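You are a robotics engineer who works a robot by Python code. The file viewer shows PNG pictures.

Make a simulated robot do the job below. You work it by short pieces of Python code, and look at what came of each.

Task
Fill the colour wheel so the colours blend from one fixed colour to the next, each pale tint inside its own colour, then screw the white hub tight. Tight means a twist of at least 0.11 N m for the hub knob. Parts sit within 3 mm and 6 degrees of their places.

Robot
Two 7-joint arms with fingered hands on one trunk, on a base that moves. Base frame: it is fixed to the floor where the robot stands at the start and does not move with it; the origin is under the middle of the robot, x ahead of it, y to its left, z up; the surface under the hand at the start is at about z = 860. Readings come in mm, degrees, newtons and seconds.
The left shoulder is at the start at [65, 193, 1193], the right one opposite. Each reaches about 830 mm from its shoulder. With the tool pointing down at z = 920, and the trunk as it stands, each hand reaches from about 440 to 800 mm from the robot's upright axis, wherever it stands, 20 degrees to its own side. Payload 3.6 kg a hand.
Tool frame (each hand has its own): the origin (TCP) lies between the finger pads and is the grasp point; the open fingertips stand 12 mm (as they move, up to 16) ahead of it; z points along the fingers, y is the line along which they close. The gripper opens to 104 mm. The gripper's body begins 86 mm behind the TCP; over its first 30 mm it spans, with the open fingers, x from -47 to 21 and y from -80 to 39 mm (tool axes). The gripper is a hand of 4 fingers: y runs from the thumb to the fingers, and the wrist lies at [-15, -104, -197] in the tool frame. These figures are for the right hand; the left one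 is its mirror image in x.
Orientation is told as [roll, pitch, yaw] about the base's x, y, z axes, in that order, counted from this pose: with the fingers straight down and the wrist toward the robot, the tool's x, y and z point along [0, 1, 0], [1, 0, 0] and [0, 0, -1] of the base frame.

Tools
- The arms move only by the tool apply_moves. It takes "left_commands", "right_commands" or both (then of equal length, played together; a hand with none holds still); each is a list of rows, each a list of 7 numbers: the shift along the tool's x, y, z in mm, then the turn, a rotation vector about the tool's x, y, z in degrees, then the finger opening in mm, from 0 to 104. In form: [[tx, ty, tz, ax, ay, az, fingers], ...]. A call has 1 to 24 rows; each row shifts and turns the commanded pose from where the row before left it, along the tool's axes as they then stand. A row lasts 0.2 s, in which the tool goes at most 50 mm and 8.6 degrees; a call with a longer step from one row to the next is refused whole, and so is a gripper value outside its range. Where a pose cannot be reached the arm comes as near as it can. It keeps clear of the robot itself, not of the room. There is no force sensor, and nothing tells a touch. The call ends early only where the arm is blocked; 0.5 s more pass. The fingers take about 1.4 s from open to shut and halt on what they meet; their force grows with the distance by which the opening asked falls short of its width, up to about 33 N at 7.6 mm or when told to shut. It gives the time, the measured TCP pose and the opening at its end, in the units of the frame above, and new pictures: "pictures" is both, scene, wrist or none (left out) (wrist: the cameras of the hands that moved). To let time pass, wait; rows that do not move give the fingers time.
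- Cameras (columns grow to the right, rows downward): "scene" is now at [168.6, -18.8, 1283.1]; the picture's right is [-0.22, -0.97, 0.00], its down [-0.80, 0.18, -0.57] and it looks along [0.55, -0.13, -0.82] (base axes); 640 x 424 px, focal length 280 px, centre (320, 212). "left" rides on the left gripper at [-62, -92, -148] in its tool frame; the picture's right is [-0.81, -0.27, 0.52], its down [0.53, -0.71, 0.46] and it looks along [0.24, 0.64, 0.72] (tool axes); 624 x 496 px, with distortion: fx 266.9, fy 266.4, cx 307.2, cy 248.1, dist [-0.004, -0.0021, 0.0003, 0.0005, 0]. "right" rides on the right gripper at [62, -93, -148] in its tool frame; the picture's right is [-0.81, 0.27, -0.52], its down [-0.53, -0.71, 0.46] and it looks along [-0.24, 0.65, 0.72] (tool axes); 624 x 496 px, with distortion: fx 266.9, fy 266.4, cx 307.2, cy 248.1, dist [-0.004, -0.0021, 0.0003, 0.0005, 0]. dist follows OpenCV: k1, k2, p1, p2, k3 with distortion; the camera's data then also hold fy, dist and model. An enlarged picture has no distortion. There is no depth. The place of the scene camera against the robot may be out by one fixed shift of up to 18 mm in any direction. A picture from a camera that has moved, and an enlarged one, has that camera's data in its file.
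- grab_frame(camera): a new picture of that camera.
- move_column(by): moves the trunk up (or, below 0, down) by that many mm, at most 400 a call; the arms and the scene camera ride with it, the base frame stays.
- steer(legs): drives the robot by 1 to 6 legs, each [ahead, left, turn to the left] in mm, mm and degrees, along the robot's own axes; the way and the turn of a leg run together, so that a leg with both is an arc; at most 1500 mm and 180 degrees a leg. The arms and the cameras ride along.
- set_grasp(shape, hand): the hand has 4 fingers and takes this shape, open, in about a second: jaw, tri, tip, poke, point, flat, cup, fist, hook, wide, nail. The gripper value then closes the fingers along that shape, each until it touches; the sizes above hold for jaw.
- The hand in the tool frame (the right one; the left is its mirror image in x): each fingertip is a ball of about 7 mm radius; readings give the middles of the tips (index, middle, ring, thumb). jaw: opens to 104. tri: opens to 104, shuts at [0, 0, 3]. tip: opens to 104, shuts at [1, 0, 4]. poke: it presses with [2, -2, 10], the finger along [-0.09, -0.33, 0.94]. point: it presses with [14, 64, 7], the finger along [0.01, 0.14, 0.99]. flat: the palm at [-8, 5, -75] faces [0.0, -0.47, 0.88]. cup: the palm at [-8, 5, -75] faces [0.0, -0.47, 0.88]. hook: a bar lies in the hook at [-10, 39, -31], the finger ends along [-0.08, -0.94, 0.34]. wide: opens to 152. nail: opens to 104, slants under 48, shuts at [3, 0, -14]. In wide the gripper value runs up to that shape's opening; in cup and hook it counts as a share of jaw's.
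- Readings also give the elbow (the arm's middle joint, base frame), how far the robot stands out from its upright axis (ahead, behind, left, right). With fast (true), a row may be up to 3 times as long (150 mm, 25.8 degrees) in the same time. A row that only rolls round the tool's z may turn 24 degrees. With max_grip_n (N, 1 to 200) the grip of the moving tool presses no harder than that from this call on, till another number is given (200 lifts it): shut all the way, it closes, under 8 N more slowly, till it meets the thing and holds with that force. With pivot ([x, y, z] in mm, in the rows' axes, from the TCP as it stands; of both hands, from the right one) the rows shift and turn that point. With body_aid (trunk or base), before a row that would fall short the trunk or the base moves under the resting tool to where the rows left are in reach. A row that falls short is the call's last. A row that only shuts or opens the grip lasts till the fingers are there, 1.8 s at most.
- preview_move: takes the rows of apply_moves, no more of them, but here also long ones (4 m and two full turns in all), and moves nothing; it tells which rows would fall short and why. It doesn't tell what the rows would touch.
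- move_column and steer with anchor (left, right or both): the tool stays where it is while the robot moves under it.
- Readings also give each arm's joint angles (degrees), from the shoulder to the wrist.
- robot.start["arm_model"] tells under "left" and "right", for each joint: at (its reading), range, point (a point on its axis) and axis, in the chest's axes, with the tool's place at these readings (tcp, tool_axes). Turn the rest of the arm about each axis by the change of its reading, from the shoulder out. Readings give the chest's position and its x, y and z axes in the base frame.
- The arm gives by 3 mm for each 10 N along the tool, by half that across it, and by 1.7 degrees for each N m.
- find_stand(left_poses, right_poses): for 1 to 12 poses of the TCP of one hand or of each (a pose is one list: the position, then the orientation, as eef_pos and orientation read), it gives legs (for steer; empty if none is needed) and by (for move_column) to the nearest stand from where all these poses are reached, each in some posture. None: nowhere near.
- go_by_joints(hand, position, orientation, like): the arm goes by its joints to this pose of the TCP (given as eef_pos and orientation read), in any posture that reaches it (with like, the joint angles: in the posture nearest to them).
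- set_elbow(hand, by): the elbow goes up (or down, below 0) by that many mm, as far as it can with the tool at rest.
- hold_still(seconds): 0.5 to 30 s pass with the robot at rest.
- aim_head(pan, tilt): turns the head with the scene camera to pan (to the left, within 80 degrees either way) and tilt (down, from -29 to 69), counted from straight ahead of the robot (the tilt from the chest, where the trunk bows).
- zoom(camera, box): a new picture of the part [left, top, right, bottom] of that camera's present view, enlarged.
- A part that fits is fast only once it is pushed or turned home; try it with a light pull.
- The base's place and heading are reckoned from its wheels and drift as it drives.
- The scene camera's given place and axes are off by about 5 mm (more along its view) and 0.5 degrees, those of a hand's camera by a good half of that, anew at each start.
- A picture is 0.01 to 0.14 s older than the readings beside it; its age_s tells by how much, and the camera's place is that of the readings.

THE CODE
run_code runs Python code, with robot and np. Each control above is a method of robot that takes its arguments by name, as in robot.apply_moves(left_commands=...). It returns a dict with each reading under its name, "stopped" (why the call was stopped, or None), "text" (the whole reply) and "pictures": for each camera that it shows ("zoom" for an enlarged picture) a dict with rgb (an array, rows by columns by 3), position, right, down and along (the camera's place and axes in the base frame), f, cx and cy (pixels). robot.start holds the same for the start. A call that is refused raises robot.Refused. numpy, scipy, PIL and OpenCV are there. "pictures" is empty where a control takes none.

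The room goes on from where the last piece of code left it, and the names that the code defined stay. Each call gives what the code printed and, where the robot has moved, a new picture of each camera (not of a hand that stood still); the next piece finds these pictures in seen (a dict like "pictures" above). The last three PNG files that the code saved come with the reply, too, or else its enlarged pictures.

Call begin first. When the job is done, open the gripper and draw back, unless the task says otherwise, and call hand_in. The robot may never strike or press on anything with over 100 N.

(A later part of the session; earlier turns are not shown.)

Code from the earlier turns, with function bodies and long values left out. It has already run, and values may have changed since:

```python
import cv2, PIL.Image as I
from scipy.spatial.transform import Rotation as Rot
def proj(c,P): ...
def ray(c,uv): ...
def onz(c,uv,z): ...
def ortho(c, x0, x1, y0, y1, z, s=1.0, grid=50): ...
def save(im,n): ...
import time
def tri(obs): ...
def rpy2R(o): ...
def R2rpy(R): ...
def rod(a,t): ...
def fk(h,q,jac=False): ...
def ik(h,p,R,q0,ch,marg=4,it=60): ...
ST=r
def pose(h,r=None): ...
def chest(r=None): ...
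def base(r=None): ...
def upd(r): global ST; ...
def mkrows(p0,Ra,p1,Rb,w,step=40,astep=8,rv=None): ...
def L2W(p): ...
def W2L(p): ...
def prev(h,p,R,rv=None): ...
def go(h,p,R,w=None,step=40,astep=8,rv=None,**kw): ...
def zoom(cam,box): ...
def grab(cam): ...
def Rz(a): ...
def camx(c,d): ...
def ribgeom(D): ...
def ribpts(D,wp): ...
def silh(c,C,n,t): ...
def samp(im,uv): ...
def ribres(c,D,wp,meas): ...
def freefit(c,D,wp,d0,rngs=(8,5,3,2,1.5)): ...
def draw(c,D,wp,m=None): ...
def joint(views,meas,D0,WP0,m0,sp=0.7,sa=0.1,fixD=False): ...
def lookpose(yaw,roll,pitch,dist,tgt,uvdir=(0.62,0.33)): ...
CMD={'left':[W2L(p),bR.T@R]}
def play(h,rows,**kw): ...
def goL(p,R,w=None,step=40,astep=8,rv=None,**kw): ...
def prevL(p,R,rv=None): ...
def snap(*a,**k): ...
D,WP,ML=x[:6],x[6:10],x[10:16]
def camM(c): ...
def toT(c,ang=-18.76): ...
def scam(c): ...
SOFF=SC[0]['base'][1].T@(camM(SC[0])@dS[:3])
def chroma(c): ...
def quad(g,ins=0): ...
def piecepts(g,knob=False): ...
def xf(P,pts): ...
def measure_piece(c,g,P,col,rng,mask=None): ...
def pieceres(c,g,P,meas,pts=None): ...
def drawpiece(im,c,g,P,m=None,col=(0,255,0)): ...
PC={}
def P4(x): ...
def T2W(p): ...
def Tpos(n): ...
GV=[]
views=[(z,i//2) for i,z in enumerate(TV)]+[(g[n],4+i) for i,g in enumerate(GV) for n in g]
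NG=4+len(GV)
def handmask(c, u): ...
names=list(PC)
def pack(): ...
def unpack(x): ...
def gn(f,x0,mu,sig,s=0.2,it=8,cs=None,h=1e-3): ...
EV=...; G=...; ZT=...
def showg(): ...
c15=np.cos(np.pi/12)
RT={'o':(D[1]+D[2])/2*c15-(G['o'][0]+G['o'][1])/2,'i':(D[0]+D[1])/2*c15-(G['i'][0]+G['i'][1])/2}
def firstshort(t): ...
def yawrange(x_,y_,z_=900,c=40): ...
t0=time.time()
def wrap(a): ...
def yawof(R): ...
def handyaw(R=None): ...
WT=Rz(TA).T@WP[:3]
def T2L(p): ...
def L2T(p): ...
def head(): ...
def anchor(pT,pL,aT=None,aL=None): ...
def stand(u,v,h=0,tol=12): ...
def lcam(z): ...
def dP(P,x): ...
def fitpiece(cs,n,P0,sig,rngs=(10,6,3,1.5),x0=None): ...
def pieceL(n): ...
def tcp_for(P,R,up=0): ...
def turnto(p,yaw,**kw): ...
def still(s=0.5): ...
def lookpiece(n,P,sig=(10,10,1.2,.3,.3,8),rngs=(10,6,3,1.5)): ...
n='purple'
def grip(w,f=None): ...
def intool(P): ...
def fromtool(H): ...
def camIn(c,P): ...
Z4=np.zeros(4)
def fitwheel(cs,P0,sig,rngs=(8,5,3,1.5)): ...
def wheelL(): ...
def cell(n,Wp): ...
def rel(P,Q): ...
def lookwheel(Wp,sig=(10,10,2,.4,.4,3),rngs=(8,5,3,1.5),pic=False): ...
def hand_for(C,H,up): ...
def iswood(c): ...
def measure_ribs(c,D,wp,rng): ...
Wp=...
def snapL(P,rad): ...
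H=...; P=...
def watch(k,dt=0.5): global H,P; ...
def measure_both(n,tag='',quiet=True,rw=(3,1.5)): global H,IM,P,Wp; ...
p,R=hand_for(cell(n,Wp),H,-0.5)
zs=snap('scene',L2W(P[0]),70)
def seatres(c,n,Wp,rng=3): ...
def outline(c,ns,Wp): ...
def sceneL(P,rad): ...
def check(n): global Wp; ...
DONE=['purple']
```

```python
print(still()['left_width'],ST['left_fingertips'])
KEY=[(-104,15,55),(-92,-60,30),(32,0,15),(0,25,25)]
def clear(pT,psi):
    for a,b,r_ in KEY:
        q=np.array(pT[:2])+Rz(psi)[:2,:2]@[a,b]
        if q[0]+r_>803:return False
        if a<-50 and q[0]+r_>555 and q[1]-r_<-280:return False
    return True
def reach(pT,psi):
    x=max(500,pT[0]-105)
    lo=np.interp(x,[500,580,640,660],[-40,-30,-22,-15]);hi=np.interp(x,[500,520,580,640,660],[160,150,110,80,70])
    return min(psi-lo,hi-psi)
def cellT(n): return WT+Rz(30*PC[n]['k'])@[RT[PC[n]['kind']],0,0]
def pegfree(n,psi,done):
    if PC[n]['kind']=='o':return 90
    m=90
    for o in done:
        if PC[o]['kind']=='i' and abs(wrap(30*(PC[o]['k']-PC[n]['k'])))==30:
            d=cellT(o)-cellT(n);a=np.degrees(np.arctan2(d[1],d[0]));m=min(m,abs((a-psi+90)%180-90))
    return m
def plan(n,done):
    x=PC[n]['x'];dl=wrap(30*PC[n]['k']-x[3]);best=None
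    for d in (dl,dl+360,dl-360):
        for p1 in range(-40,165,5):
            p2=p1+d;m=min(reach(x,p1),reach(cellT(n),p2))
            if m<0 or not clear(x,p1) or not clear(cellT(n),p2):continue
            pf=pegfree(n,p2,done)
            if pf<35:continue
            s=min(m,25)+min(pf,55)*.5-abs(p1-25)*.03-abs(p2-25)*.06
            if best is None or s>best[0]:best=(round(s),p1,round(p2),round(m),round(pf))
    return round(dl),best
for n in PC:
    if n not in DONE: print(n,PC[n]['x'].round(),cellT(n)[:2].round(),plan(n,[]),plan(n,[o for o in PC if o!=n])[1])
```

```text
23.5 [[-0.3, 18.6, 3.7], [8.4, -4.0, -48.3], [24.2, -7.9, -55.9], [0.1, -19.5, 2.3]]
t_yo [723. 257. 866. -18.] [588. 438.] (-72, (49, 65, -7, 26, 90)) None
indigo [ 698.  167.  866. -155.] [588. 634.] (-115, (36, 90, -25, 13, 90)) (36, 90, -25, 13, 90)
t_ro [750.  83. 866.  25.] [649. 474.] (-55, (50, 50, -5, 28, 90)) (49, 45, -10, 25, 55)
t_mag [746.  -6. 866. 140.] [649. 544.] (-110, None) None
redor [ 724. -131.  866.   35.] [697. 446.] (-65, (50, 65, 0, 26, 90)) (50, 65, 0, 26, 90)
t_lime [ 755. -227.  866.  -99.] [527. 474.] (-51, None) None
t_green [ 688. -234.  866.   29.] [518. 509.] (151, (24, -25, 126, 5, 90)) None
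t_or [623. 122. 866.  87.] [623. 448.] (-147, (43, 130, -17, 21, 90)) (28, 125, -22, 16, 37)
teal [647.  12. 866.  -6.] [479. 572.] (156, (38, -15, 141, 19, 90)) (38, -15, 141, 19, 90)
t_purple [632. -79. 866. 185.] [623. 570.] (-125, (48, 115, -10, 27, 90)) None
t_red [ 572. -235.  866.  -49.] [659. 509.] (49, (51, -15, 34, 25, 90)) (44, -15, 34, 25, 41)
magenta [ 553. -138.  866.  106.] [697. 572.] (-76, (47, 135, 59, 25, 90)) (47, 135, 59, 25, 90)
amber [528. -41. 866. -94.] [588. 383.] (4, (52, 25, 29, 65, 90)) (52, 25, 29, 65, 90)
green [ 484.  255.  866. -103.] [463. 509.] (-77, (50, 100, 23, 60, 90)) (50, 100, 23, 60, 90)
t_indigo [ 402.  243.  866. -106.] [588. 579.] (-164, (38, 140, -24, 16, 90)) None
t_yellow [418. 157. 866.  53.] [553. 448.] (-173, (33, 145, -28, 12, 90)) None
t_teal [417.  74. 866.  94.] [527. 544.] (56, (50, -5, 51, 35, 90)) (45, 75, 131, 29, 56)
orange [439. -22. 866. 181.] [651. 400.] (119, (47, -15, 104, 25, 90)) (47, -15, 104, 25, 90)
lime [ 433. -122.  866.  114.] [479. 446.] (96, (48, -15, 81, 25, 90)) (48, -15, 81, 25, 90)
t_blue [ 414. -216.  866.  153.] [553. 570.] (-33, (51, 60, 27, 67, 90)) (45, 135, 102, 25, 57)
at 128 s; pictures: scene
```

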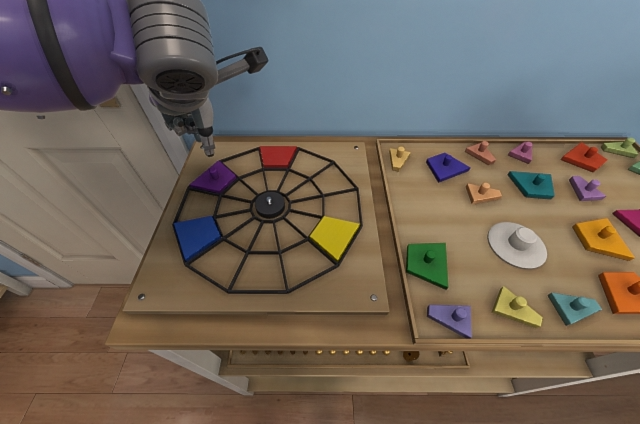

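```python
ZTR=968.;ZB=[2.5]
def pieceL(n):
    x=PC[n]['x'];return (T2L(x[:3])+[0,0,ZB[0]],Rz(x[3]-head()))
def wheelL(): return (T2L(WT)+[0,0,ZB[0]],Rz(-head()))
def curyaw():
    y=handyaw();return y+360 if y<-100 else y
def safe_turn(p,yaw,**kw):
    p=np.array(p,float);p0,Ra=CMD['left'];y0=curyaw();Rb=rpy2R([0,0,yaw])
    rv=None
    if abs(yaw-y0)>120:
        safe_turn((p+p0)/2,(yaw+y0)/2,**kw);return safe_turn(p,yaw,**kw)
    t=prevL(p,Rb)
    if not t.startswith('every'): raise RuntimeError('preview: '+t[:300])
    r=goL(p,Rb,**kw)
    if r.get('stopped'): raise RuntimeError('stopped')
def ylocal(psi): return float(np.interp(psi,[-30,10,60],[110,160,210]))
def standfor(pT,psi): return float(np.clip(pT[0]-505,-130,105)),pT[1]-ylocal(psi)
PICS=[]
def pick(n,psi,w=28,f=5,drive=True):
    global H,P
    x=PC[n]['x'];assert clear(x,psi)
    p0=CMD['left'][0]
    if drive:
        if p0[2]<ZTR-5: goL([p0[0],p0[1],ZTR],CMD['left'][1])
        safe_turn([505,ylocal(psi),ZTR],psi,w=w)
        print(' stand',stand(*standfor(x,psi)))
    P=pieceL(n);R=rpy2R([0,0,psi-head()])
    safe_turn(tcp_for(P,R,58 if drive else 30),psi-head(),w=w)
    P,q,im=lookpiece(n,P,sig=(10,10,1.5,.3,.3,5),rngs=(14,9,5,3,1.5));PICS[:]=[im]
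    if q['n']<20 or q['e']>.2: raise RuntimeError('poor fit')
    anchor(x[:3],P[0])
    goL(tcp_for(P,R,22),R,step=20)
    P,q,im=lookpiece(n,P,sig=(3,3,1,.3,.3,3),rngs=(4,2,1.2))
    if q['n']<14 or abs(q['x'][:3]).max()>3: PICS[:]=[im];raise RuntimeError('poor fit 2')
    goL(tcp_for(P,R,0),R,step=11)
    c=snapL(P[0]+[0,0,10],60);P1,q=fitpiece([c],n,P,(1.5,1.5,.6,.3,.3,1),(3,1.5))
    if q['n']>=12 and np.hypot(*q['x'][:2])>.8: P=P1;goL(tcp_for(P,R,0),R)
    H=intool(P);grip(0,f)
    goL(CMD['left'][0]+[0,0,16],R,step=8);goL(CMD['left'][0]+[0,0,24],R,step=12)
    P,q,im=lookpiece(n,fromtool(H),sig=(2,2,1,2,2,10),rngs=(7,4,2,1.2));H=intool(P);PICS[:]=[im]
    print('  held',H[0],ST['left_width'],ST['left_joint angles'],W2L(ST['left_elbow']).round())
    if q['n']<12 or abs(q['x'][:3]).max()>4 or abs(q['x'][3:5]).max()>6: raise RuntimeError('bad hold')
    p0=CMD['left'][0];goL([p0[0],p0[1],ZTR],R)
def rigid(c,x,o):
    Rr=Rot.from_rotvec(np.radians(x[3:6])).as_matrix();d=dict(c);d['position']=Rr@(c['position']-o)+o+x[:3]
    for k in('right','down','along'):d[k]=Rr@c[k]
    return d
XS=np.zeros(6)
def measure_all(n,tag='',first=False,seated=False):
    global Wp,H,P,XS
    P0=fromtool(H);W0=Wp;pc=PC[n];g=G[pc['kind']];pts=piecepts(g)
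    hw=snapL(W0[0],172);hp=snapL(P0[0]+[0,0,10],58);sw=sceneL(W0[0],180);sp=sceneL(P0[0]+[0,0,5],62)
    o=W0[0];x=np.r_[np.zeros(12),XS];mu=x.copy()
    if first:
        # find the wheel in the scene picture first, the hand picture follows it
        Ws,q=fitwheel([rigid(sw,XS,o)],W0,(12,12,2,.3,.3,2),(14,10,6,3));x[:6]=q['x'];mu[:2]=x[:2];mu[5]=x[5]
    sig=np.r_[(4,4,1.5,.25,.25,1.) if first else (1.2,1.2,.8,.2,.2,.3),2,2,.7,1.5,1.5,10,(4,4,3,.3,.3,.5) if first else (1.2,1.2,1,.2,.2,.2)]
    for rg in ((7,4,2.5,1.3) if first else (5,2.5,1.3)):
        Wx,Px=dP(W0,x[:6]),dP(P0,x[6:12]);a,b=rigid(sw,x[12:],o),rigid(sp,x[12:],o)
        i,M=measure_ribs(camIn(hw,Wx),D,Z4,min(rg,7 if first else 3));k=~handmask(hw,M) if len(i) else np.zeros(0,bool);m1=(i[k],M[k])
        m2=measure_ribs(camIn(a,Wx),D,Z4,min(rg,7 if first else 3));m3=measure_piece(hp,g,Px,pc['col'],rg,handmask);m4=measure_piece(b,g,Px,pc['col'],rg)
        if seated:
            def top(c,m):
                if len(m[0])==0:return m
                Cc,nn,t=xf(Px,pts);j=silh(c,Cc[m[0]],nn[m[0]],t[m[0]])[3];return m[0][j==1],m[1][j==1]
            m3,m4=top(hp,m3),top(b,m4)
        def f(y,sep=False):
            Wx,Px=dP(W0,y[:6]),dP(P0,y[6:12])
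            r=[ribres(camIn(hw,Wx),D,Z4,m1),ribres(camIn(rigid(sw,y[12:],o),Wx),D,Z4,m2),pieceres(hp,g,Px,m3,pts),pieceres(rigid(sp,y[12:],o),g,Px,m4,pts)]
            return r if sep else np.concatenate(r)
        x,sd,r=gn(f,x,mu,sig,s=.3,cs=max(.35,rg/2.5),it=5)
    Wp,P,XS=dP(W0,x[:6]),dP(P0,x[6:12]),x[12:];H=intool(P);e=rel(P,cell(n,Wp))
    cnt=[(int((abs(r)<.5).sum()),len(r)) for r in f(x,True)]
    print(f'  {tag} err',e,cnt,'H',H[0].round(1),'sd',sd[[0,1,2,11]].round(1),('W',x[:6].round(1),'S',XS[:3].round(1)) if first else '')
    b=rigid(sp,XS,o)
    PICS[:]=[cv2.resize(i_,(500,400)) for i_ in (draw(camIn(hw,Wp),D,Z4,m1),drawpiece(hp['rgb'].copy(),hp,g,P,m3),drawpiece(sp['rgb'].copy(),b,g,P,m4))]
    return e,cnt
def carry(n):
    global Wp
    cT=cellT(n);psi=curyaw()+wrap(30*PC[n]['k']-head()-yawof(fromtool(H)[1]))
    if psi>175:psi-=360
    if psi<-70:psi+=360
    print(' place yaw',round(psi),'reach',round(reach(cT,psi)),'pegs',round(pegfree(n,psi,DONE)))
    assert clear(cT,psi) and reach(cT,psi)>-8
    safe_turn([505,CMD['left'][0][1],ZTR],curyaw())
    print(' stand',stand(*standfor(cT,psi)))
    safe_turn([505,ylocal(psi),ZTR],psi)
    Wp=wheelL();p,R=hand_for(cell(n,Wp),H,42);safe_turn(p,psi)
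    e,cnt=measure_all(n,'high',first=True)
    if cnt[0][0]+cnt[1][0]<60 or cnt[2][0]<10 or cnt[1][0]<.75*cnt[1][1] or cnt[0][0]<.6*cnt[0][1]: raise RuntimeError('poor fit')
    anchor(WT,Wp[0],0,yawof(Wp[1]));ZB[0]=.5*ZB[0]+.5*(Wp[0][2]-WT[2])
def insert(n):
    ups=[17,13,13,13,13,13] 
    for it,up in enumerate(ups):
        p,R=hand_for(cell(n,Wp),H,up);goL(p,R,step=14,astep=5)
        e,cnt=measure_all(n,'hover')
        if cnt[2][0]<10: raise RuntimeError('poor fit')
        if np.hypot(e[0],e[1])<1.2 and abs(e[5])<2.5 and abs(e[3:5]).max()<2:break
    else: raise RuntimeError('no alignment')
    C=cell(n,Wp);p,R=hand_for(C,H,9);p0,Ra=CMD['left']
    play('left',mkrows(p0,Ra,p,R,0,14,5)+mkrows(p,R,p-C[1]@[0,0,9.5],R,0,5,5))
    e,cnt=measure_all(n,'down',seated=True)
    return np.hypot(e[0],e[1])<2 and abs(e[2])<1.8 and abs(e[3:5]).max()<3 and abs(e[5])<3.5
def release(n,w=22):
    grip(w);R=CMD['left'][1]
    goL(CMD['left'][0]+[0,0,20],R,step=7);goL(CMD['left'][0]+[0,0,45],R)
    im=check(n);PICS.append(cv2.resize(im,(1106,400)))
    if n not in DONE:DONE.append(n)
def show():
    w=max(sum(p.shape[1] for p in PICS[:3]),max(p.shape[1] for p in PICS));rows=[np.hstack([p[:400] for p in PICS[:3]])]+PICS[3:]
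    save(np.vstack([np.pad(r_,((0,0),(0,w-r_.shape[1]),(0,0))) for r_ in rows]),'m.png')
def cycle(n,psi=None):
    try:
        if psi is None: psi=plan(n,DONE)[1][1]
        print(n,'pick yaw',psi)
        pick(n,psi);carry(n)
        if insert(n): release(n);return True
        print('NOT SEATED');return False
    finally: show()
t0=time.time();cycle('amber');print(time.time()-t0)
```

```text
amber pick yaw 25
 stand (array([  21., -209.]), np.float64(-1.2))
  look amber d [-3.72  2.67  0.42 -0.03 -0.02  0.06] n 37 e 0.02
cmd resync [ 8.4 -0.9 -5.6]
  look amber d [ 5.98 -2.39 -0.68 -0.03  0.06 -0.35] n 21 e 0.05
Traceback (most recent call last):
  File "code34", line 120, in <module>
    t0=time.time();cycle('amber');print(time.time()-t0)
                   ~~~~~^^^^^^^^^
  File "code34", line 116, in cycle
    pick(n,psi);carry(n)
    ~~~~^^^^^^^
  File "code34", line 34, in pick
    if q['n']<14 or abs(q['x'][:3]).max()>3: PICS[:]=[im];raise RuntimeError('poor fit 2')
                                                          ^^^^^^^^^^^^^^^^^^^^^^^^^^^^^^^^
RuntimeError: poor fit 2
at 136 s; pictures: scene, right, left, m.png
```

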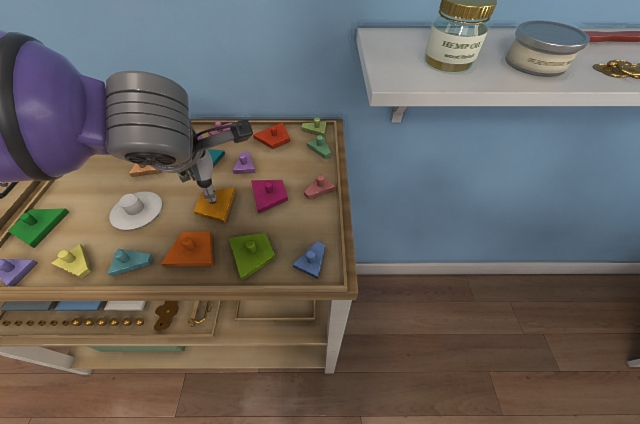

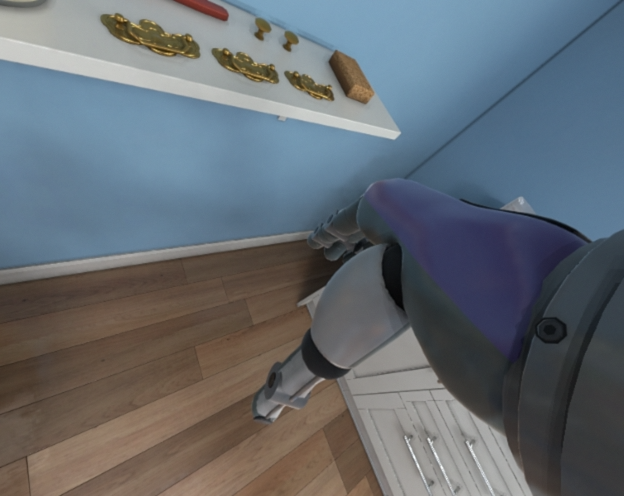

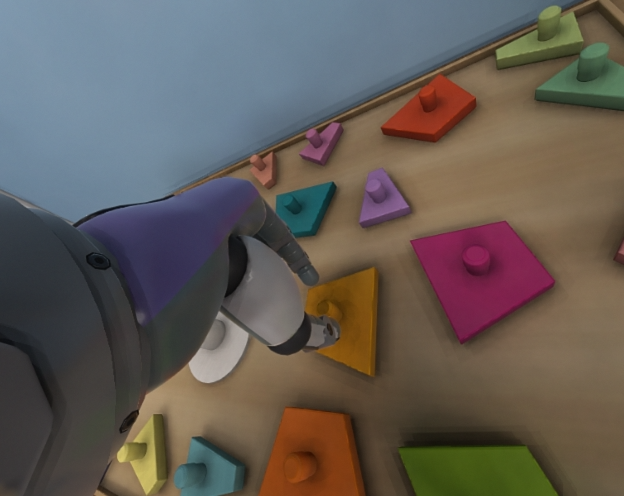

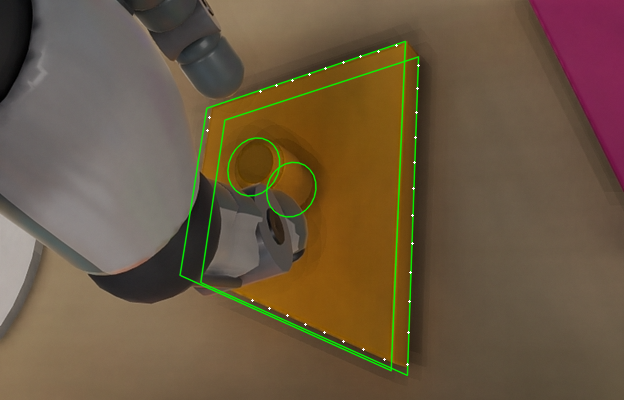

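```python
RES=[]
def play(h,rows,**kw):
    r=None
    for i in range(0,len(rows),24):
        r=upd(robot.apply_moves(**{h+'_commands':rows[i:i+24]},pictures='none',**kw))
        if h in CMD:
            p,R=CMD[h]
            for w in rows[i:i+24]:
                p=p+R@np.array(w[:3]);R=R@Rot.from_rotvec(np.radians(w[3:6])).as_matrix()
            CMD[h]=[p,R]
            pm,Rm=pose(h);bp,bR,ba=base();pm=W2L(pm);Rm=bR.T@Rm
            RES.append(np.r_[pm-p,np.degrees(Rot.from_matrix(Rm@R.T).as_rotvec())])
            if r.get('stopped') or np.linalg.norm(pm-p)>10:
                print('OFF COMMAND',(pm-p).round(1),r['text'][-300:])
                if r.get('stopped'): CMD[h]=[pm,Rm];RES.clear()
                raise RuntimeError('arm off command')
    return r
def trim():
    if len(RES)>=6:
        m=np.median(RES,0);p,R=CMD['left'];CMD['left']=[p+m[:3],Rot.from_rotvec(np.radians(m[3:])).as_matrix()@R];RES.clear()
        ZB[0]+=m[2]*.5
        print(' trim',m)
ZB[0]=0
_cycle=cycle
def cycle(n,psi=None):
    trim();return _cycle(n,psi)
t0=time.time();cycle('amber');print(time.time()-t0)
```

```text
amber pick yaw 25
 stand (array([  25., -212.]), np.float64(-1.2))
  look amber d [ 8.91 -1.81 -2.24 -0.09  0.03 -0.44] n 39 e 0.03
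  look amber d [-0.56  1.61 -0.35 -0.04  0.01  0.05] n 31 e 0.03
  look amber d [ 0.55  1.62 -0.39 -0.35  1.45  1.11] n 24 e 0.02
  held [ 2.01 -0.79 24.89] 6.7 [122.0, 47.5, -110.5, 120.3, -131.2, 82.7, -73.4] [ 298.  402. 1209.]
 place yaw 29 reach 69 pegs 90
 stand (array([ 86., 199.]), np.float64(-1.6))
  high err [ -2.84 -10.28  44.75  -1.17  -1.21   0.32] [(187, 187), (351, 357), (24, 24), (44, 44)] H [ 0.6 -1.2 24.4] sd [0.  0.1 0.1 0.1] ('W', array([12.2, -4.2, -2.1,  0. , -0.3, -0.9]), 'S', array([ 6.1, -5. , -2.5]))
  hover err [-0.68  1.48 18.29 -0.21  0.02  0.38] [(154, 155), (320, 326), (24, 24), (43, 43)] H [ 0.6 -1.4 24.2] sd [0.  0.1 0.1 0.2] 
  hover err [ 0.27 -0.18 13.48 -0.27 -0.03 -0.06] [(141, 143), (315, 329), (24, 24), (43, 43)] H [ 0.5 -1.4 24.1] sd [0.  0.1 0.1 0.2] 
  down err [-0.63  0.21  0.91  0.23  0.16  0.11] [(123, 123), (282, 294), (12, 12), (19, 19)] H [ 0.6 -1.8 24.4] sd [0.1 0.1 0.1 0.4] 
  seat amber hand {0: (-0.6, -0.5), 2: (0.1, 0.1)} 201 scene {2: (-0.4, -0.4), 3: (-0.5, -0.4)} 369 [-5.34  5.7   2.99]
66.51782488822937
at 157 s; pictures: scene, right, left, m.png
```

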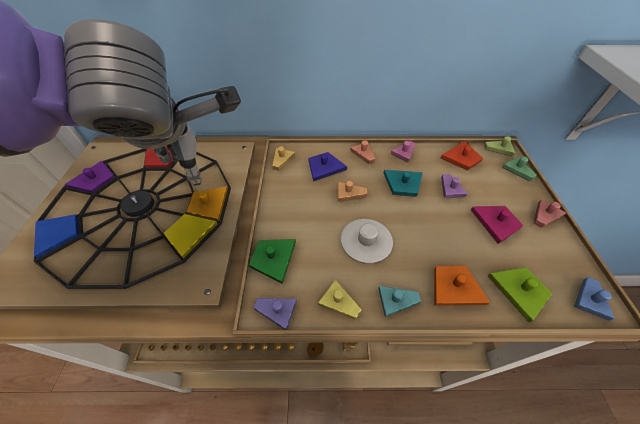

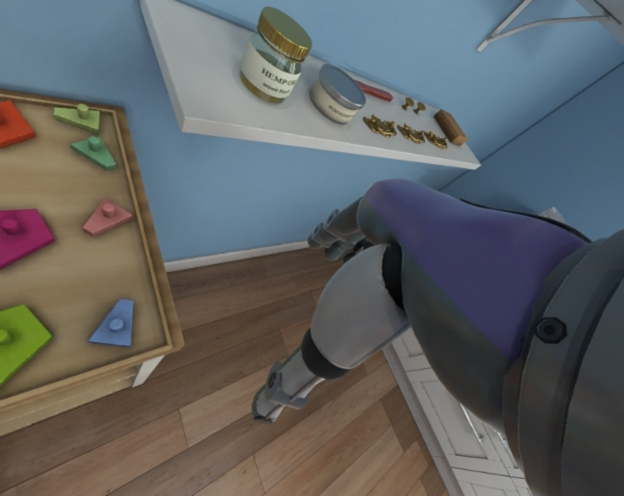

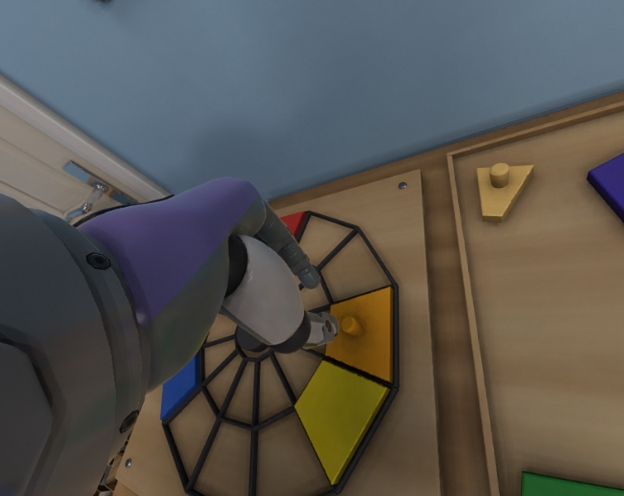

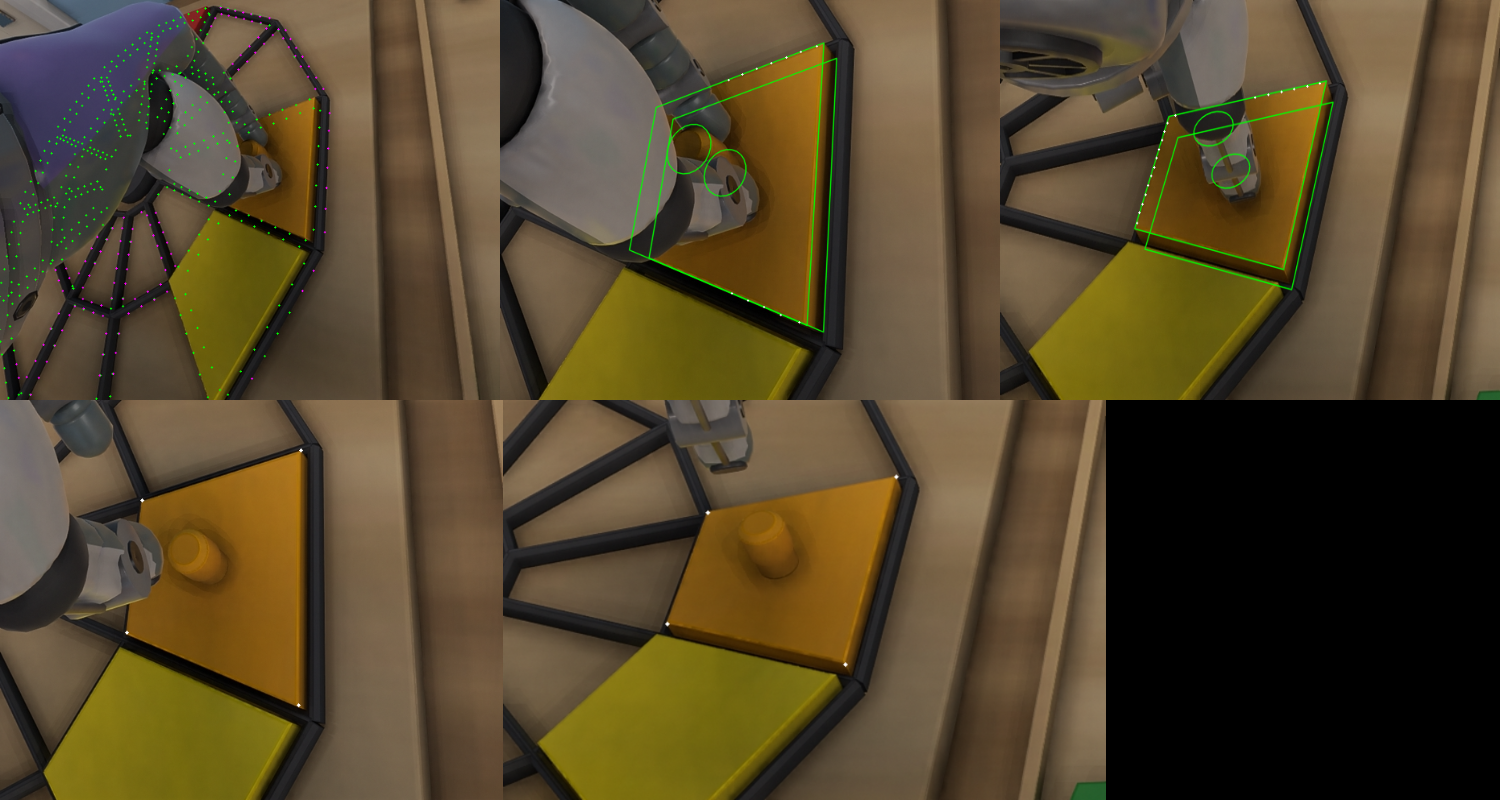

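```python
cycle('t_yo')
```

```text
trim [-1.72  2.08  2.61  0.    0.22  0.22]
t_yo pick yaw 65
 stand (array([105.,  50.]), np.float64(-0.4))
  look t_yo d [-5.51  8.73 -1.78 -0.01  0.05  0.22] n 24 e 0.08
  look t_yo d [ 1.04 -0.84  2.23  0.07  0.07 -3.24] n 11 e 0.43
Traceback (most recent call last):
  File "code36", line 1, in <module>
    cycle('t_yo')
    ~~~~~^^^^^^^^
  File "code35", line 26, in cycle
    trim();return _cycle(n,psi)
                  ~~~~~~^^^^^^^
  File "code34", line 116, in cycle
    pick(n,psi);carry(n)
    ~~~~^^^^^^^
  File "code34", line 34, in pick
    if q['n']<14 or abs(q['x'][:3]).max()>3: PICS[:]=[im];raise RuntimeError('poor fit 2')
                                                          ^^^^^^^^^^^^^^^^^^^^^^^^^^^^^^^^
RuntimeError: poor fit 2
at 163 s; pictures: scene, right, left, m.png
```

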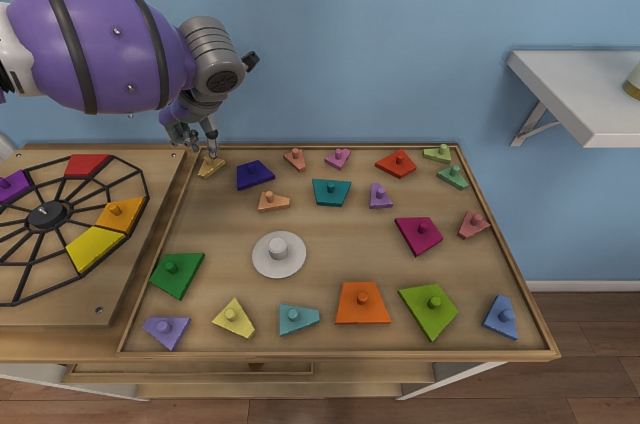

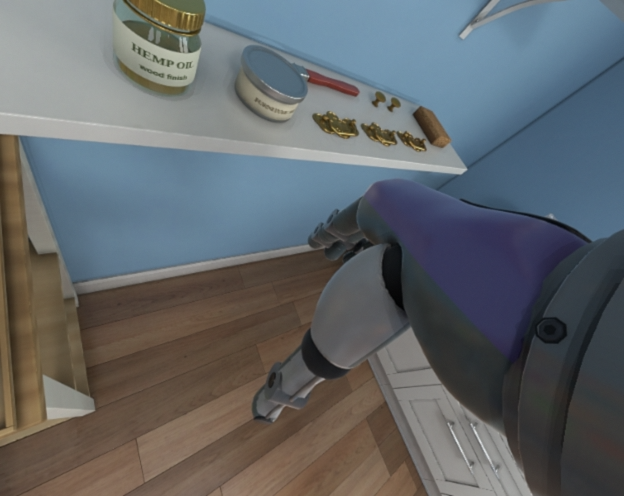

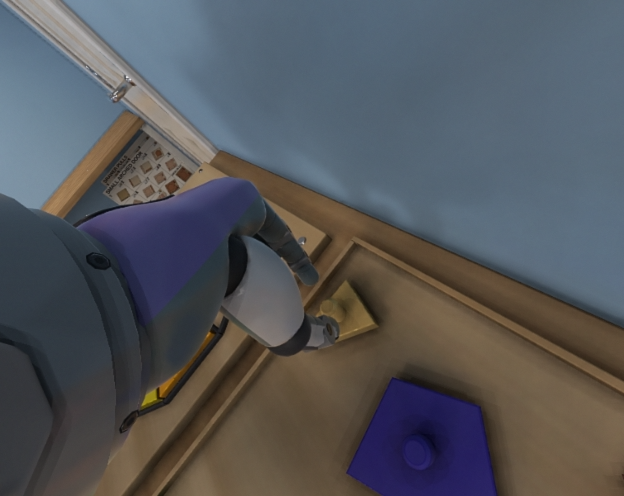

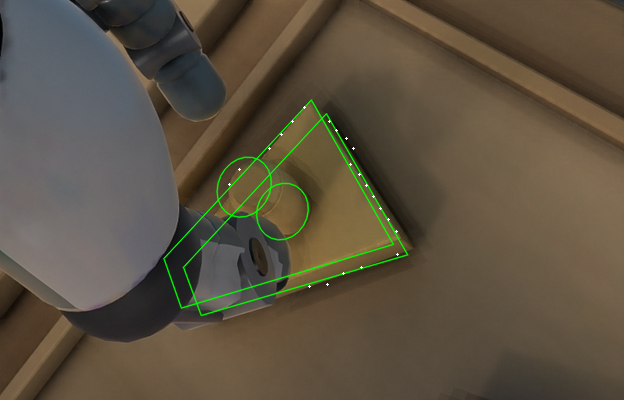

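```python
n='t_yo';c=snapL(P[0]+[0,0,10],55);s_=sceneL(P[0],55)
def logc(im):
    im=im.astype(np.float32)+3;return np.stack([np.log(im[...,0]/im[...,1]),np.log(im[...,1]/im[...,2])],-1)
out=[]
for cc in (c,s_):
    L_=logc(cv2.GaussianBlur(cc['rgb'],(0,0),1.0))
    a=np.clip((L_[...,0]+.0)/.5*255,0,255).astype(np.uint8);b=np.clip((L_[...,1])/.9*255,0,255).astype(np.uint8)
    out.append(np.hstack([cv2.resize(i_,(500,400)) for i_ in (cc['rgb'],np.dstack([a]*3),np.dstack([b]*3))]))
save(np.vstack(out),'m.png')
```

```text
at 163 s; pictures: m.png
```

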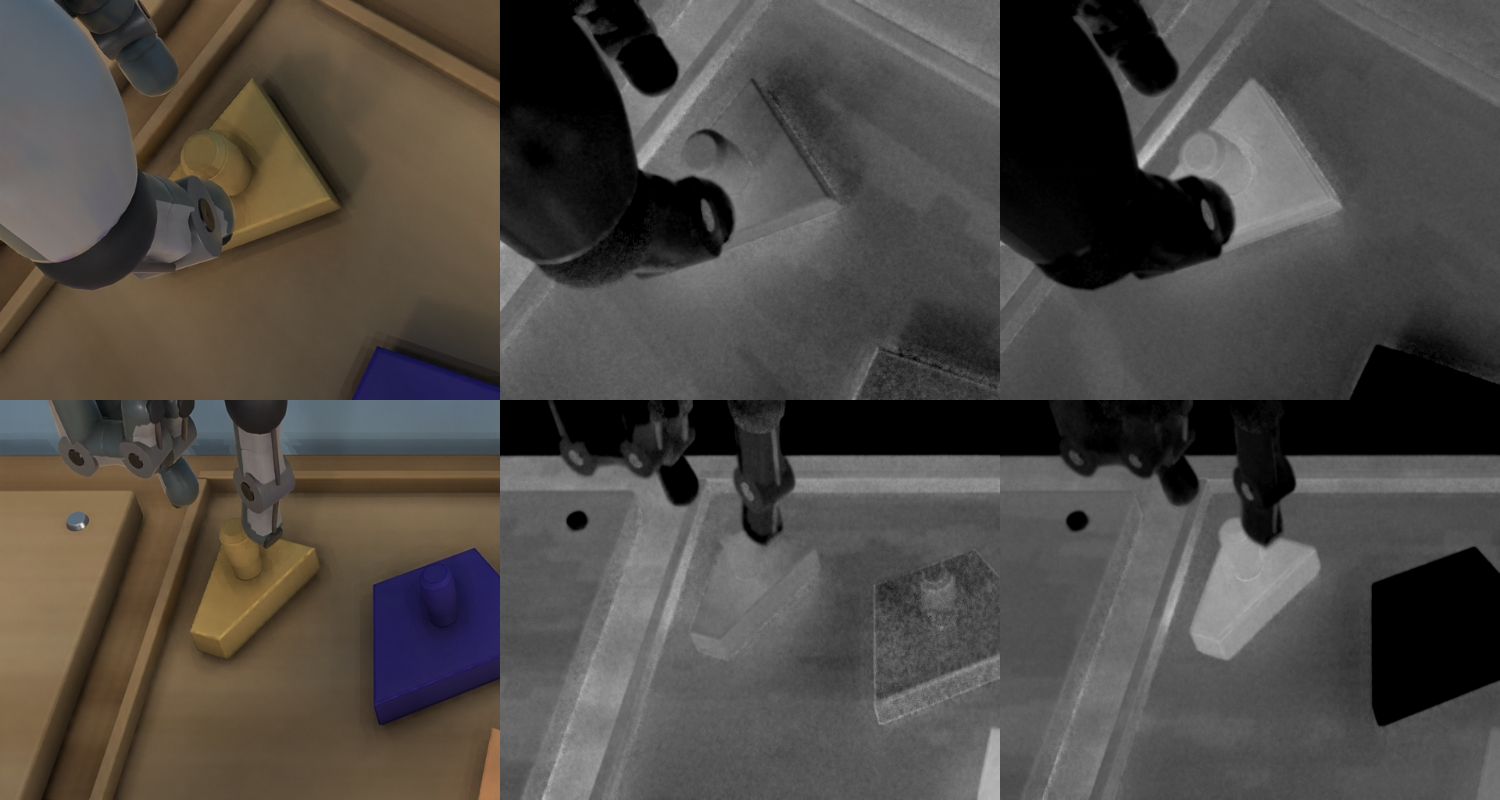

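```python
def logc(im):
    im=np.asarray(im,np.float32)+5;return np.stack([np.log(im[...,0]/im[...,1]),np.log(im[...,1]/im[...,2])],-1)
def measure_piece(c,g,P,col,rng,mask=None):
    C,n,t=xf(P,piecepts(g));u,N,sc,j=silh(c,C,n,t)
    H,Wd=c['rgb'].shape[:2];im=c['rgb'].astype(np.float32)
    s=np.linspace(-1,1,81);L=np.clip(rng*sc,2,80)+4
    ok=(u[:,0]>8)&(u[:,0]<Wd-8)&(u[:,1]>8)&(u[:,1]<H-8)
    u=np.clip(u,-2000,2000);Tn=np.stack([-N[:,1],N[:,0]],1)
    b0=u[:,None]+N[:,None]*(s[None]*L[:,None])[...,None]
    pr=np.mean([samp(im,b0+Tn[:,None]*k) for k in (-3,-1.5,0,1.5,3)],0)
    if mask is not None: ok&=~mask(c,u)
    LC=logc(pr);ref=logc(col);dc=np.linalg.norm(LC-ref,axis=2)
    idx=[];M=[]
    for i in np.where(ok)[0]:
        d=max(1,int(round(2.5/(L[i]/40))))
        da,db=dc[i,:-2*d],dc[i,2*d:];st=np.linalg.norm(LC[i,:-2*d]-LC[i,2*d:],axis=1)
        gate=(da<0.7*db)&(da<0.16+0.45*np.linalg.norm(ref-[.2,.3]))&(pr[i,:-2*d].sum(1)>30)&(pr[i,2*d:].sum(1)>10)
        sc_=(st+db-da)*gate
        k=sc_.argmax()
        if sc_[k]<0.11:continue
        seg=LC[i,k:k+2*d+1]@(LC[i,k+2*d]-LC[i,k]);mid=(seg[0]+seg[-1])/2;m=max(1,np.argmax(seg>=mid))
        x=k+m-1+(mid-seg[m-1])/(seg[m]-seg[m-1]+1e-9)
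        v=u[i]+N[i]*(x/40-1)*L[i]
        if mask is not None and mask(c,v[None])[0]:continue
        idx.append(i);M.append(v)
    return np.array(idx,int),np.array(M).reshape(-1,2)
P=pieceL(n)
P1,q,im=lookpiece(n,P,sig=(3,3,1,.3,.3,3),rngs=(4,2,1.2))
P2,q2=fitpiece([s_],n,P,(8,8,1,.3,.3,3),(8,4,2,1.2));print(q2['x'],q2['n'],q2['e'])
# test on the survey views
for nn in names:
    pc=PC[nn];r_=[]
    for z,gi in views:
        cc=toT(camx(z,ML+EV[gi]));m=measure_piece(cc,G[pc['kind']],P4(pc['x']),pc['col'],4,handmask)
        r_+=list(pieceres(cc,G[pc['kind']],P4(pc['x']),m))
    if r_:print(nn,len(r_),np.percentile(r_,[10,50,90]))
save(np.hstack([im[:424],drawpiece(s_['rgb'].copy(),s_,G['i'],P2,q2['m'][0])[:424]]),'m.png')
```

```text
look t_yo d [ 2.07 -3.35  2.72  0.12 -0.12  0.19] n 22 e 0.14
[-6.42 -2.18  5.68  0.99 -0.26  1.16] 18 0.43
t_yo 48 [-1.38 -0.93  0.59]
indigo 197 [-0.15  0.06  0.31]
t_ro 62 [-4.61 -0.45  7.19]
t_mag 141 [-4.41 -3.46  5.01]
redor 116 [-0.6   0.01  0.34]
t_lime 78 [-1.43 -0.78 -0.03]
t_green 120 [-0.48 -0.21  0.17]
purple 183 [-0.25  0.02  0.36]
t_or 371 [-1.08 -0.42 -0.16]
teal 386 [-0.    0.17  0.55]
t_purple 152 [-0.64 -0.45 -0.07]
t_red 144 [-4.11 -1.97  3.02]
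magenta 178 [-0.51  0.    0.35]
amber 149 [-0.63 -0.32  0.04]
green 101 [-0.24  0.04  0.18]
t_indigo 8 [3.85 3.88 3.9 ]
t_teal 3 [3.58 3.61 3.63]
orange 8 [-1.72 -1.67  4.52]
lime 8 [-1.75 -0.33  1.27]
t_blue 14 [-3.23  2.73  4.83]
at 163 s; pictures: m.png
```

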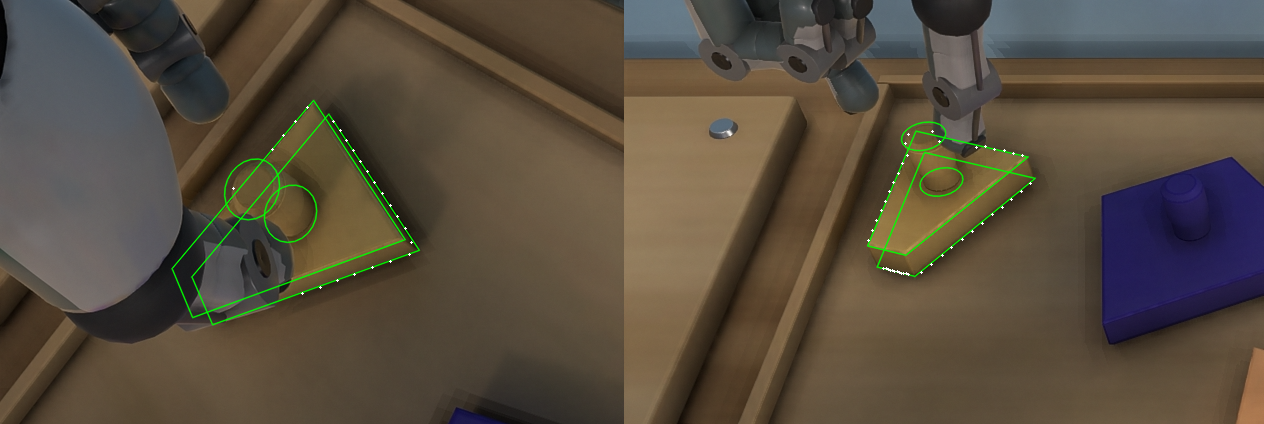

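```python
X=np.array([PC[n]['x'][[0,1,3]] for n in names])
t0=time.time()
for rg in (8,5,2.5,1.2):
    obs=[]
    for z,gi in views:
        c=toT(camx(z,ML+EV[gi]))
        for j,n in enumerate(names):
            P=P4([X[j,0],X[j,1],ZT,X[j,2]]);uv=proj(c,P[0])
            if not(0<uv[0]<624 and 0<uv[1]<496):continue
            m=measure_piece(c,G[PC[n]['kind']],P,PC[n]['col'],rg,handmask)
            if len(m[0])>20:obs.append((z,gi,j,m))
    def f(x):
        g,zt,Xx,E=unpack(x);pts={k:piecepts(g[k]) for k in g};out=[];cc={}
        for z,gi,j,m in obs:
            if id(z) not in cc:cc[id(z)]=toT(camx(z,ML+E[gi]))
            k=PC[names[j]]['kind']
            out.append(pieceres(cc[id(z)],g[k],P4([Xx[j,0],Xx[j,1],zt,Xx[j,2]]),m,pts[k]))
        return np.concatenate(out)
    x0=pack();mu=x0.copy();mu[72:]=0
    x,sd,r=gn(f,x0,mu,np.r_[3,3,3,.01,3,3,3,.01,5,[10]*63,([.8]*3+[.07]*3)*NG],s=.3,it=5,cs=max(.3,rg/3))
    G,ZT,X,EV=unpack(x);print(rg,len(obs),G,ZT,np.median(abs(r)),(abs(r)>.6).mean(),time.time()-t0)
for j,n in enumerate(names):
    print(n,X[j]-PC[n]['x'][[0,1,3]],end='; ');PC[n]['x']=np.array([X[j,0],X[j,1],ZT,X[j,2]])
print()
for n,pts in (('teal',{1:(314,171),3:(291,220),0:(210*1.5,123*1.5),2:((1118-832)*1.5,126*1.5)}),('t_or',{1:(270,192),3:(260,206),0:(183*1.5,(468-330)*1.5),2:((1020-832)*1.5,(465-330)*1.5)})):
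    P,e=tri([(toT(camx(GV[i][n],ML+EV[4+i])),p) for i,p in pts.items()])
    p,R=P4(PC[n]['x']);print(n,(P-p)@R)
showg()
```

```text
8 50 {'o': array([-29.62,  28.5 ,  30.82,   9.09,   7.  ,  20.  ,   0.02]), 'i': array([-34.4 ,  20.  ,  16.42,  10.27,   7.  ,  20.  ,   0.02])} 869.1596718317329 0.10727643695076855 0.0377974801679888 8.137528419494629
5 50 {'o': array([-29.81,  28.5 ,  30.95,   9.19,   7.  ,  20.  ,   0.04]), 'i': array([-34.72,  20.  ,  16.54,  10.1 ,   7.  ,  20.  ,   0.03])} 868.113438552263 0.10786113299025141 0.031191806331471134 14.315073490142822
2.5 50 {'o': array([-29.97,  28.5 ,  31.06,   9.29,   7.  ,  20.  ,   0.05]), 'i': array([-34.98,  20.  ,  16.64,   9.92,   7.  ,  20.  ,   0.04])} 867.2272118788917 0.09961179050861364 0.029809035863996275 23.90444588661194
1.2 50 {'o': array([-30.04,  28.5 ,  31.1 ,   9.38,   7.  ,  20.  ,   0.07]), 'i': array([-35.02,  20.  ,  16.66,   9.88,   7.  ,  20.  ,   0.05])} 866.9069698769454 0.08990310924960884 0.032603632976245925 31.83413338661194
t_yo [0.03 0.91 0.35]; indigo [-0.21 -0.1   0.08]; t_ro [-8.87 -1.49 -0.18]; t_mag [-6.51 -1.39 -0.21]; redor [-0.02 -0.07  0.12]; t_lime [-1.28 -0.12 -0.7 ]; t_green [ 0.02  0.62 -0.04]; purple [-0.01  0.17  0.13]; t_or [-0.28  0.13 -0.15]; teal [ 0.11 -0.26 -0.01]; t_purple [-0.7  -0.11 -0.17]; t_red [-2.85  2.1   0.02]; magenta [ 0.25 -0.2   0.04]; amber [ 0.26 -0.43  0.03]; green [-0.4  -0.01 -0.01]; t_indigo [0. 0. 0.]; t_yellow [0. 0. 0.]; t_teal [0. 0. 0.]; orange [0. 0. 0.]; lime [0. 0. 0.]; t_blue [0. 0. 0.]; 
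teal [-0.08 -0.18 28.91]
t_or [-0.45  0.34 30.75]
at 163 s; pictures: m.png
```

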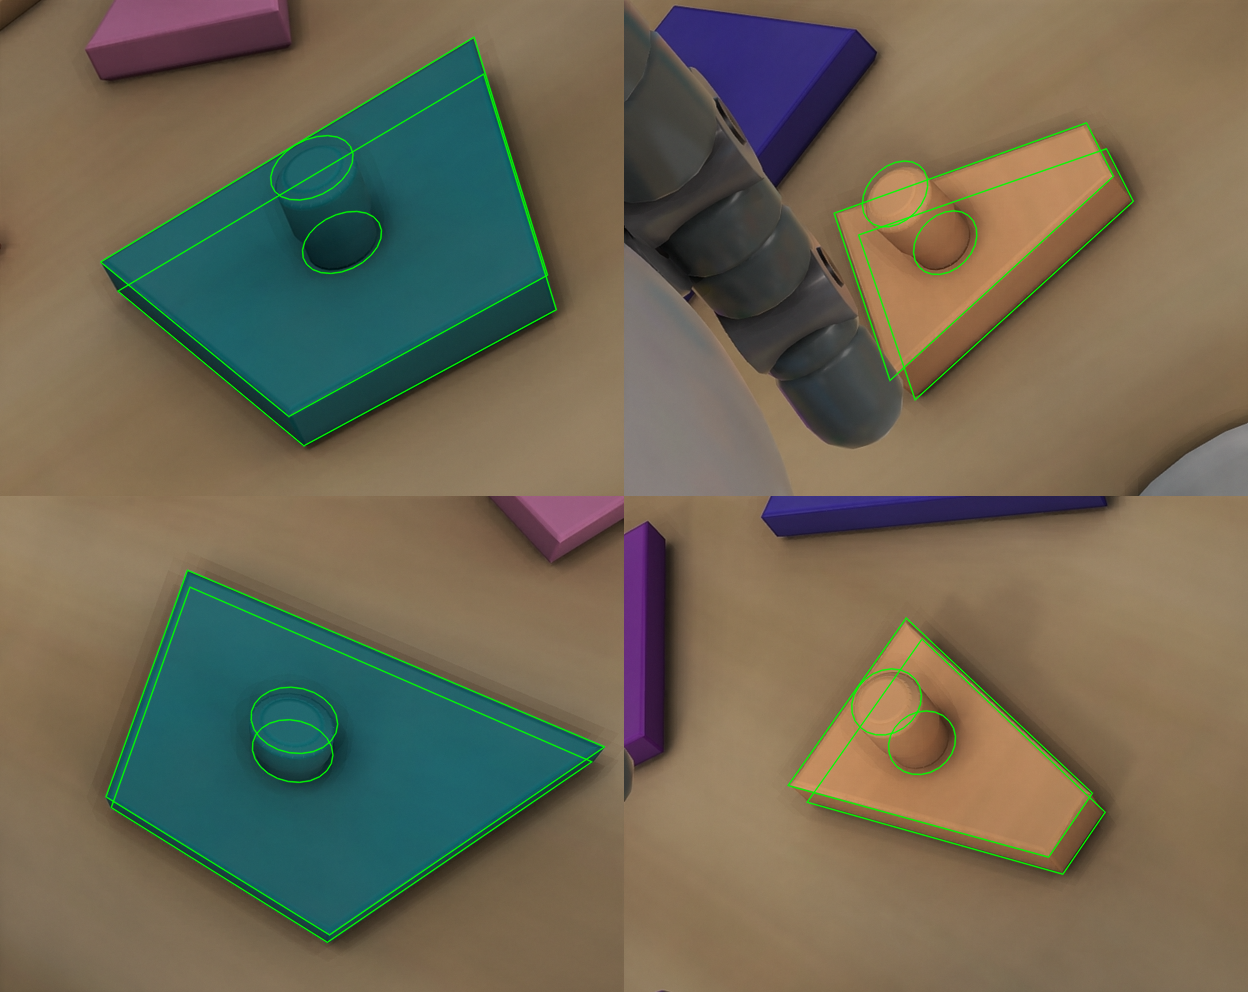

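```python
G['o']=np.array([-29.9,28.5,31.05,10,7,20,0]);G['i']=np.array([-34.5,20.1,16.35,10,7,20,0])
RT={'o':(D[1]+D[2])/2*c15-(G['o'][0]+G['o'][1])/2,'i':(D[0]+D[1])/2*c15-(G['i'][0]+G['i'][1])/2}
for pc in PC.values():pc['x'][2]=866.4
_pieceres=pieceres
def pieceres_b(c,g,P,meas,pts=None):
    """as pieceres, with a common edge bias of up to about 0.5 mm taken out"""
    r=_pieceres(c,g,P,meas,pts)
    if len(r)<8:return r
    side=meas[0]//12;m=[np.median(r[side==s]) for s in range(4) if (side==s).sum()>=3]
    if len(m)<3:return r
    b=np.mean(m);return r-0.55*np.tanh(b/0.6)
def fitpiece(cs,n,P0,sig,rngs=(10,6,3,1.5),x0=None):
    pc=PC[n];g=G[pc['kind']];pts=piecepts(g);x=np.zeros(7)
    for rg in rngs:
        ms_=[measure_piece(c,g,dP(P0,x),pc['col'],rg,handmask) for c in cs]
        if sum(len(m[0]) for m in ms_)<6: return P0,dict(n=0,e=9,sd=np.ones(6)*9,m=ms_,x=x[:6])
        x,sd,r=gn(lambda y:np.concatenate([_pieceres(c,g,dP(P0,y),m,pts)-y[6] for c,m in zip(cs,ms_)]),x,np.zeros(7),np.r_[sig,.35],s=0.45,cs=max(.35,rg/2.5))
    return dP(P0,x),dict(n=int((abs(r)<0.5).sum()),e=round(float(np.median(abs(r))),2),sd=sd,m=ms_,x=x[:6],b=x[6])
def pick(n,psi,w=28,f=5,drive=True):
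    global H,P
    x=PC[n]['x'];assert clear(x,psi)
    p0=CMD['left'][0]
    if drive:
        if p0[2]<ZTR-5: goL([p0[0],p0[1],ZTR],CMD['left'][1])
        safe_turn([505,ylocal(psi),ZTR],psi,w=w)
        print(' stand',stand(*standfor(x,psi)))
    P=pieceL(n);R=rpy2R([0,0,psi-head()])
    off=R@[22,-12,0]
    if not clear(x[:3]+Rz(head())@off,psi):off=off*0
    safe_turn(tcp_for(P,R,58)+off,psi-head(),w=w)
    P,q,im=lookpiece(n,P,sig=(12,12,1.2,.3,.3,5),rngs=(16,10,6,3,1.5));PICS[:]=[im]
    if q['n']<24 or q['e']>.25: raise RuntimeError('poor fit')
    anchor(x[:3],P[0])
    goL(tcp_for(P,R,22),R,step=20)
    P,q,im=lookpiece(n,P,sig=(2,2,.6,.2,.2,.7),rngs=(4,2,1.2))
    if q['n']<12 or abs(q['x'][:3]).max()>3: PICS[:]=[im];raise RuntimeError('poor fit 2')
    goL(tcp_for(P,R,0),R,step=11)
    c=snapL(P[0]+[0,0,10],60);P1,q=fitpiece([c],n,P,(1.2,1.2,.4,.2,.2,.5),(3,1.5))
    if q['n']>=12 and np.hypot(*q['x'][:2])>.8: P=P1;goL(tcp_for(P,R,0),R)
    H=intool(P);grip(0,f)
    goL(CMD['left'][0]+[0,0,16],R,step=8);goL(CMD['left'][0]+[0,0,24],R,step=12)
    P,q,im=lookpiece(n,fromtool(H),sig=(2,2,.7,1.5,1.5,10),rngs=(7,4,2,1.2));H=intool(P);PICS[:]=[im]
    print('  held',H[0],ST['left_width'],ST['left_joint angles'],W2L(ST['left_elbow']).round())
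    if q['n']<10 or abs(q['x'][:3]).max()>4 or abs(q['x'][3:5]).max()>6: raise RuntimeError('bad hold')
    p0=CMD['left'][0];goL([p0[0],p0[1],ZTR],R)
pieceres=pieceres_b
cycle('t_yo')
```

```text
t_yo pick yaw 65
 stand (array([110.,  41.]), np.float64(-0.4))
  look t_yo d [ 3.82 -4.23  0.52 -0.   -0.03  0.59] n 46 e 0.07
  look t_yo d [-1.37  0.97  0.12  0.    0.   -0.42] n 21 e 0.07
  look t_yo d [ 0.5   0.88 -0.02 -0.48 -0.05 -3.05] n 15 e 0.08
  held [ 0.72 -0.99 24.52] 9.8 [119.8, 28.6, -109.5, 79.1, -116.1, 90.9, -61.0] [ 349.  319. 1208.]
 place yaw -4 reach 36 pegs 90
 stand (array([ 84., 294.]), np.float64(-0.5))
  high err [-0.3   3.91 42.34 -1.17 -1.02 -0.17] [(199, 199), (356, 371), (19, 19), (39, 42)] H [ 0.5 -1.4 25.5] sd [0.  0.  0.1 0.2] ('W', array([-4.5, -0.8, -1.6, -0.2, -0.1,  0. ]), 'S', array([-1.9, -1.9, -1.6]))
  hover err [ 0.06 -0.37 17.91  1.3   4.41  3.32] [(170, 171), (312, 329), (8, 18), (31, 43)] H [-0.2 -1.9 25. ] sd [0.  0.  0.1 0.4] 
Traceback (most recent call last):
  File "code40", line 47, in <module>
    cycle('t_yo')
    ~~~~~^^^^^^^^
  File "code35", line 26, in cycle
    trim();return _cycle(n,psi)
                  ~~~~~~^^^^^^^
  File "code34", line 117, in cycle
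    if insert(n): release(n);return True
       ~~~~~~^^^
  File "code34", line 97, in insert
    if cnt[2][0]<10: raise RuntimeError('poor fit')
                     ^^^^^^^^^^^^^^^^^^^^^^^^^^^^^^
RuntimeError: poor fit
at 180 s; pictures: scene, right, left, m.png
```

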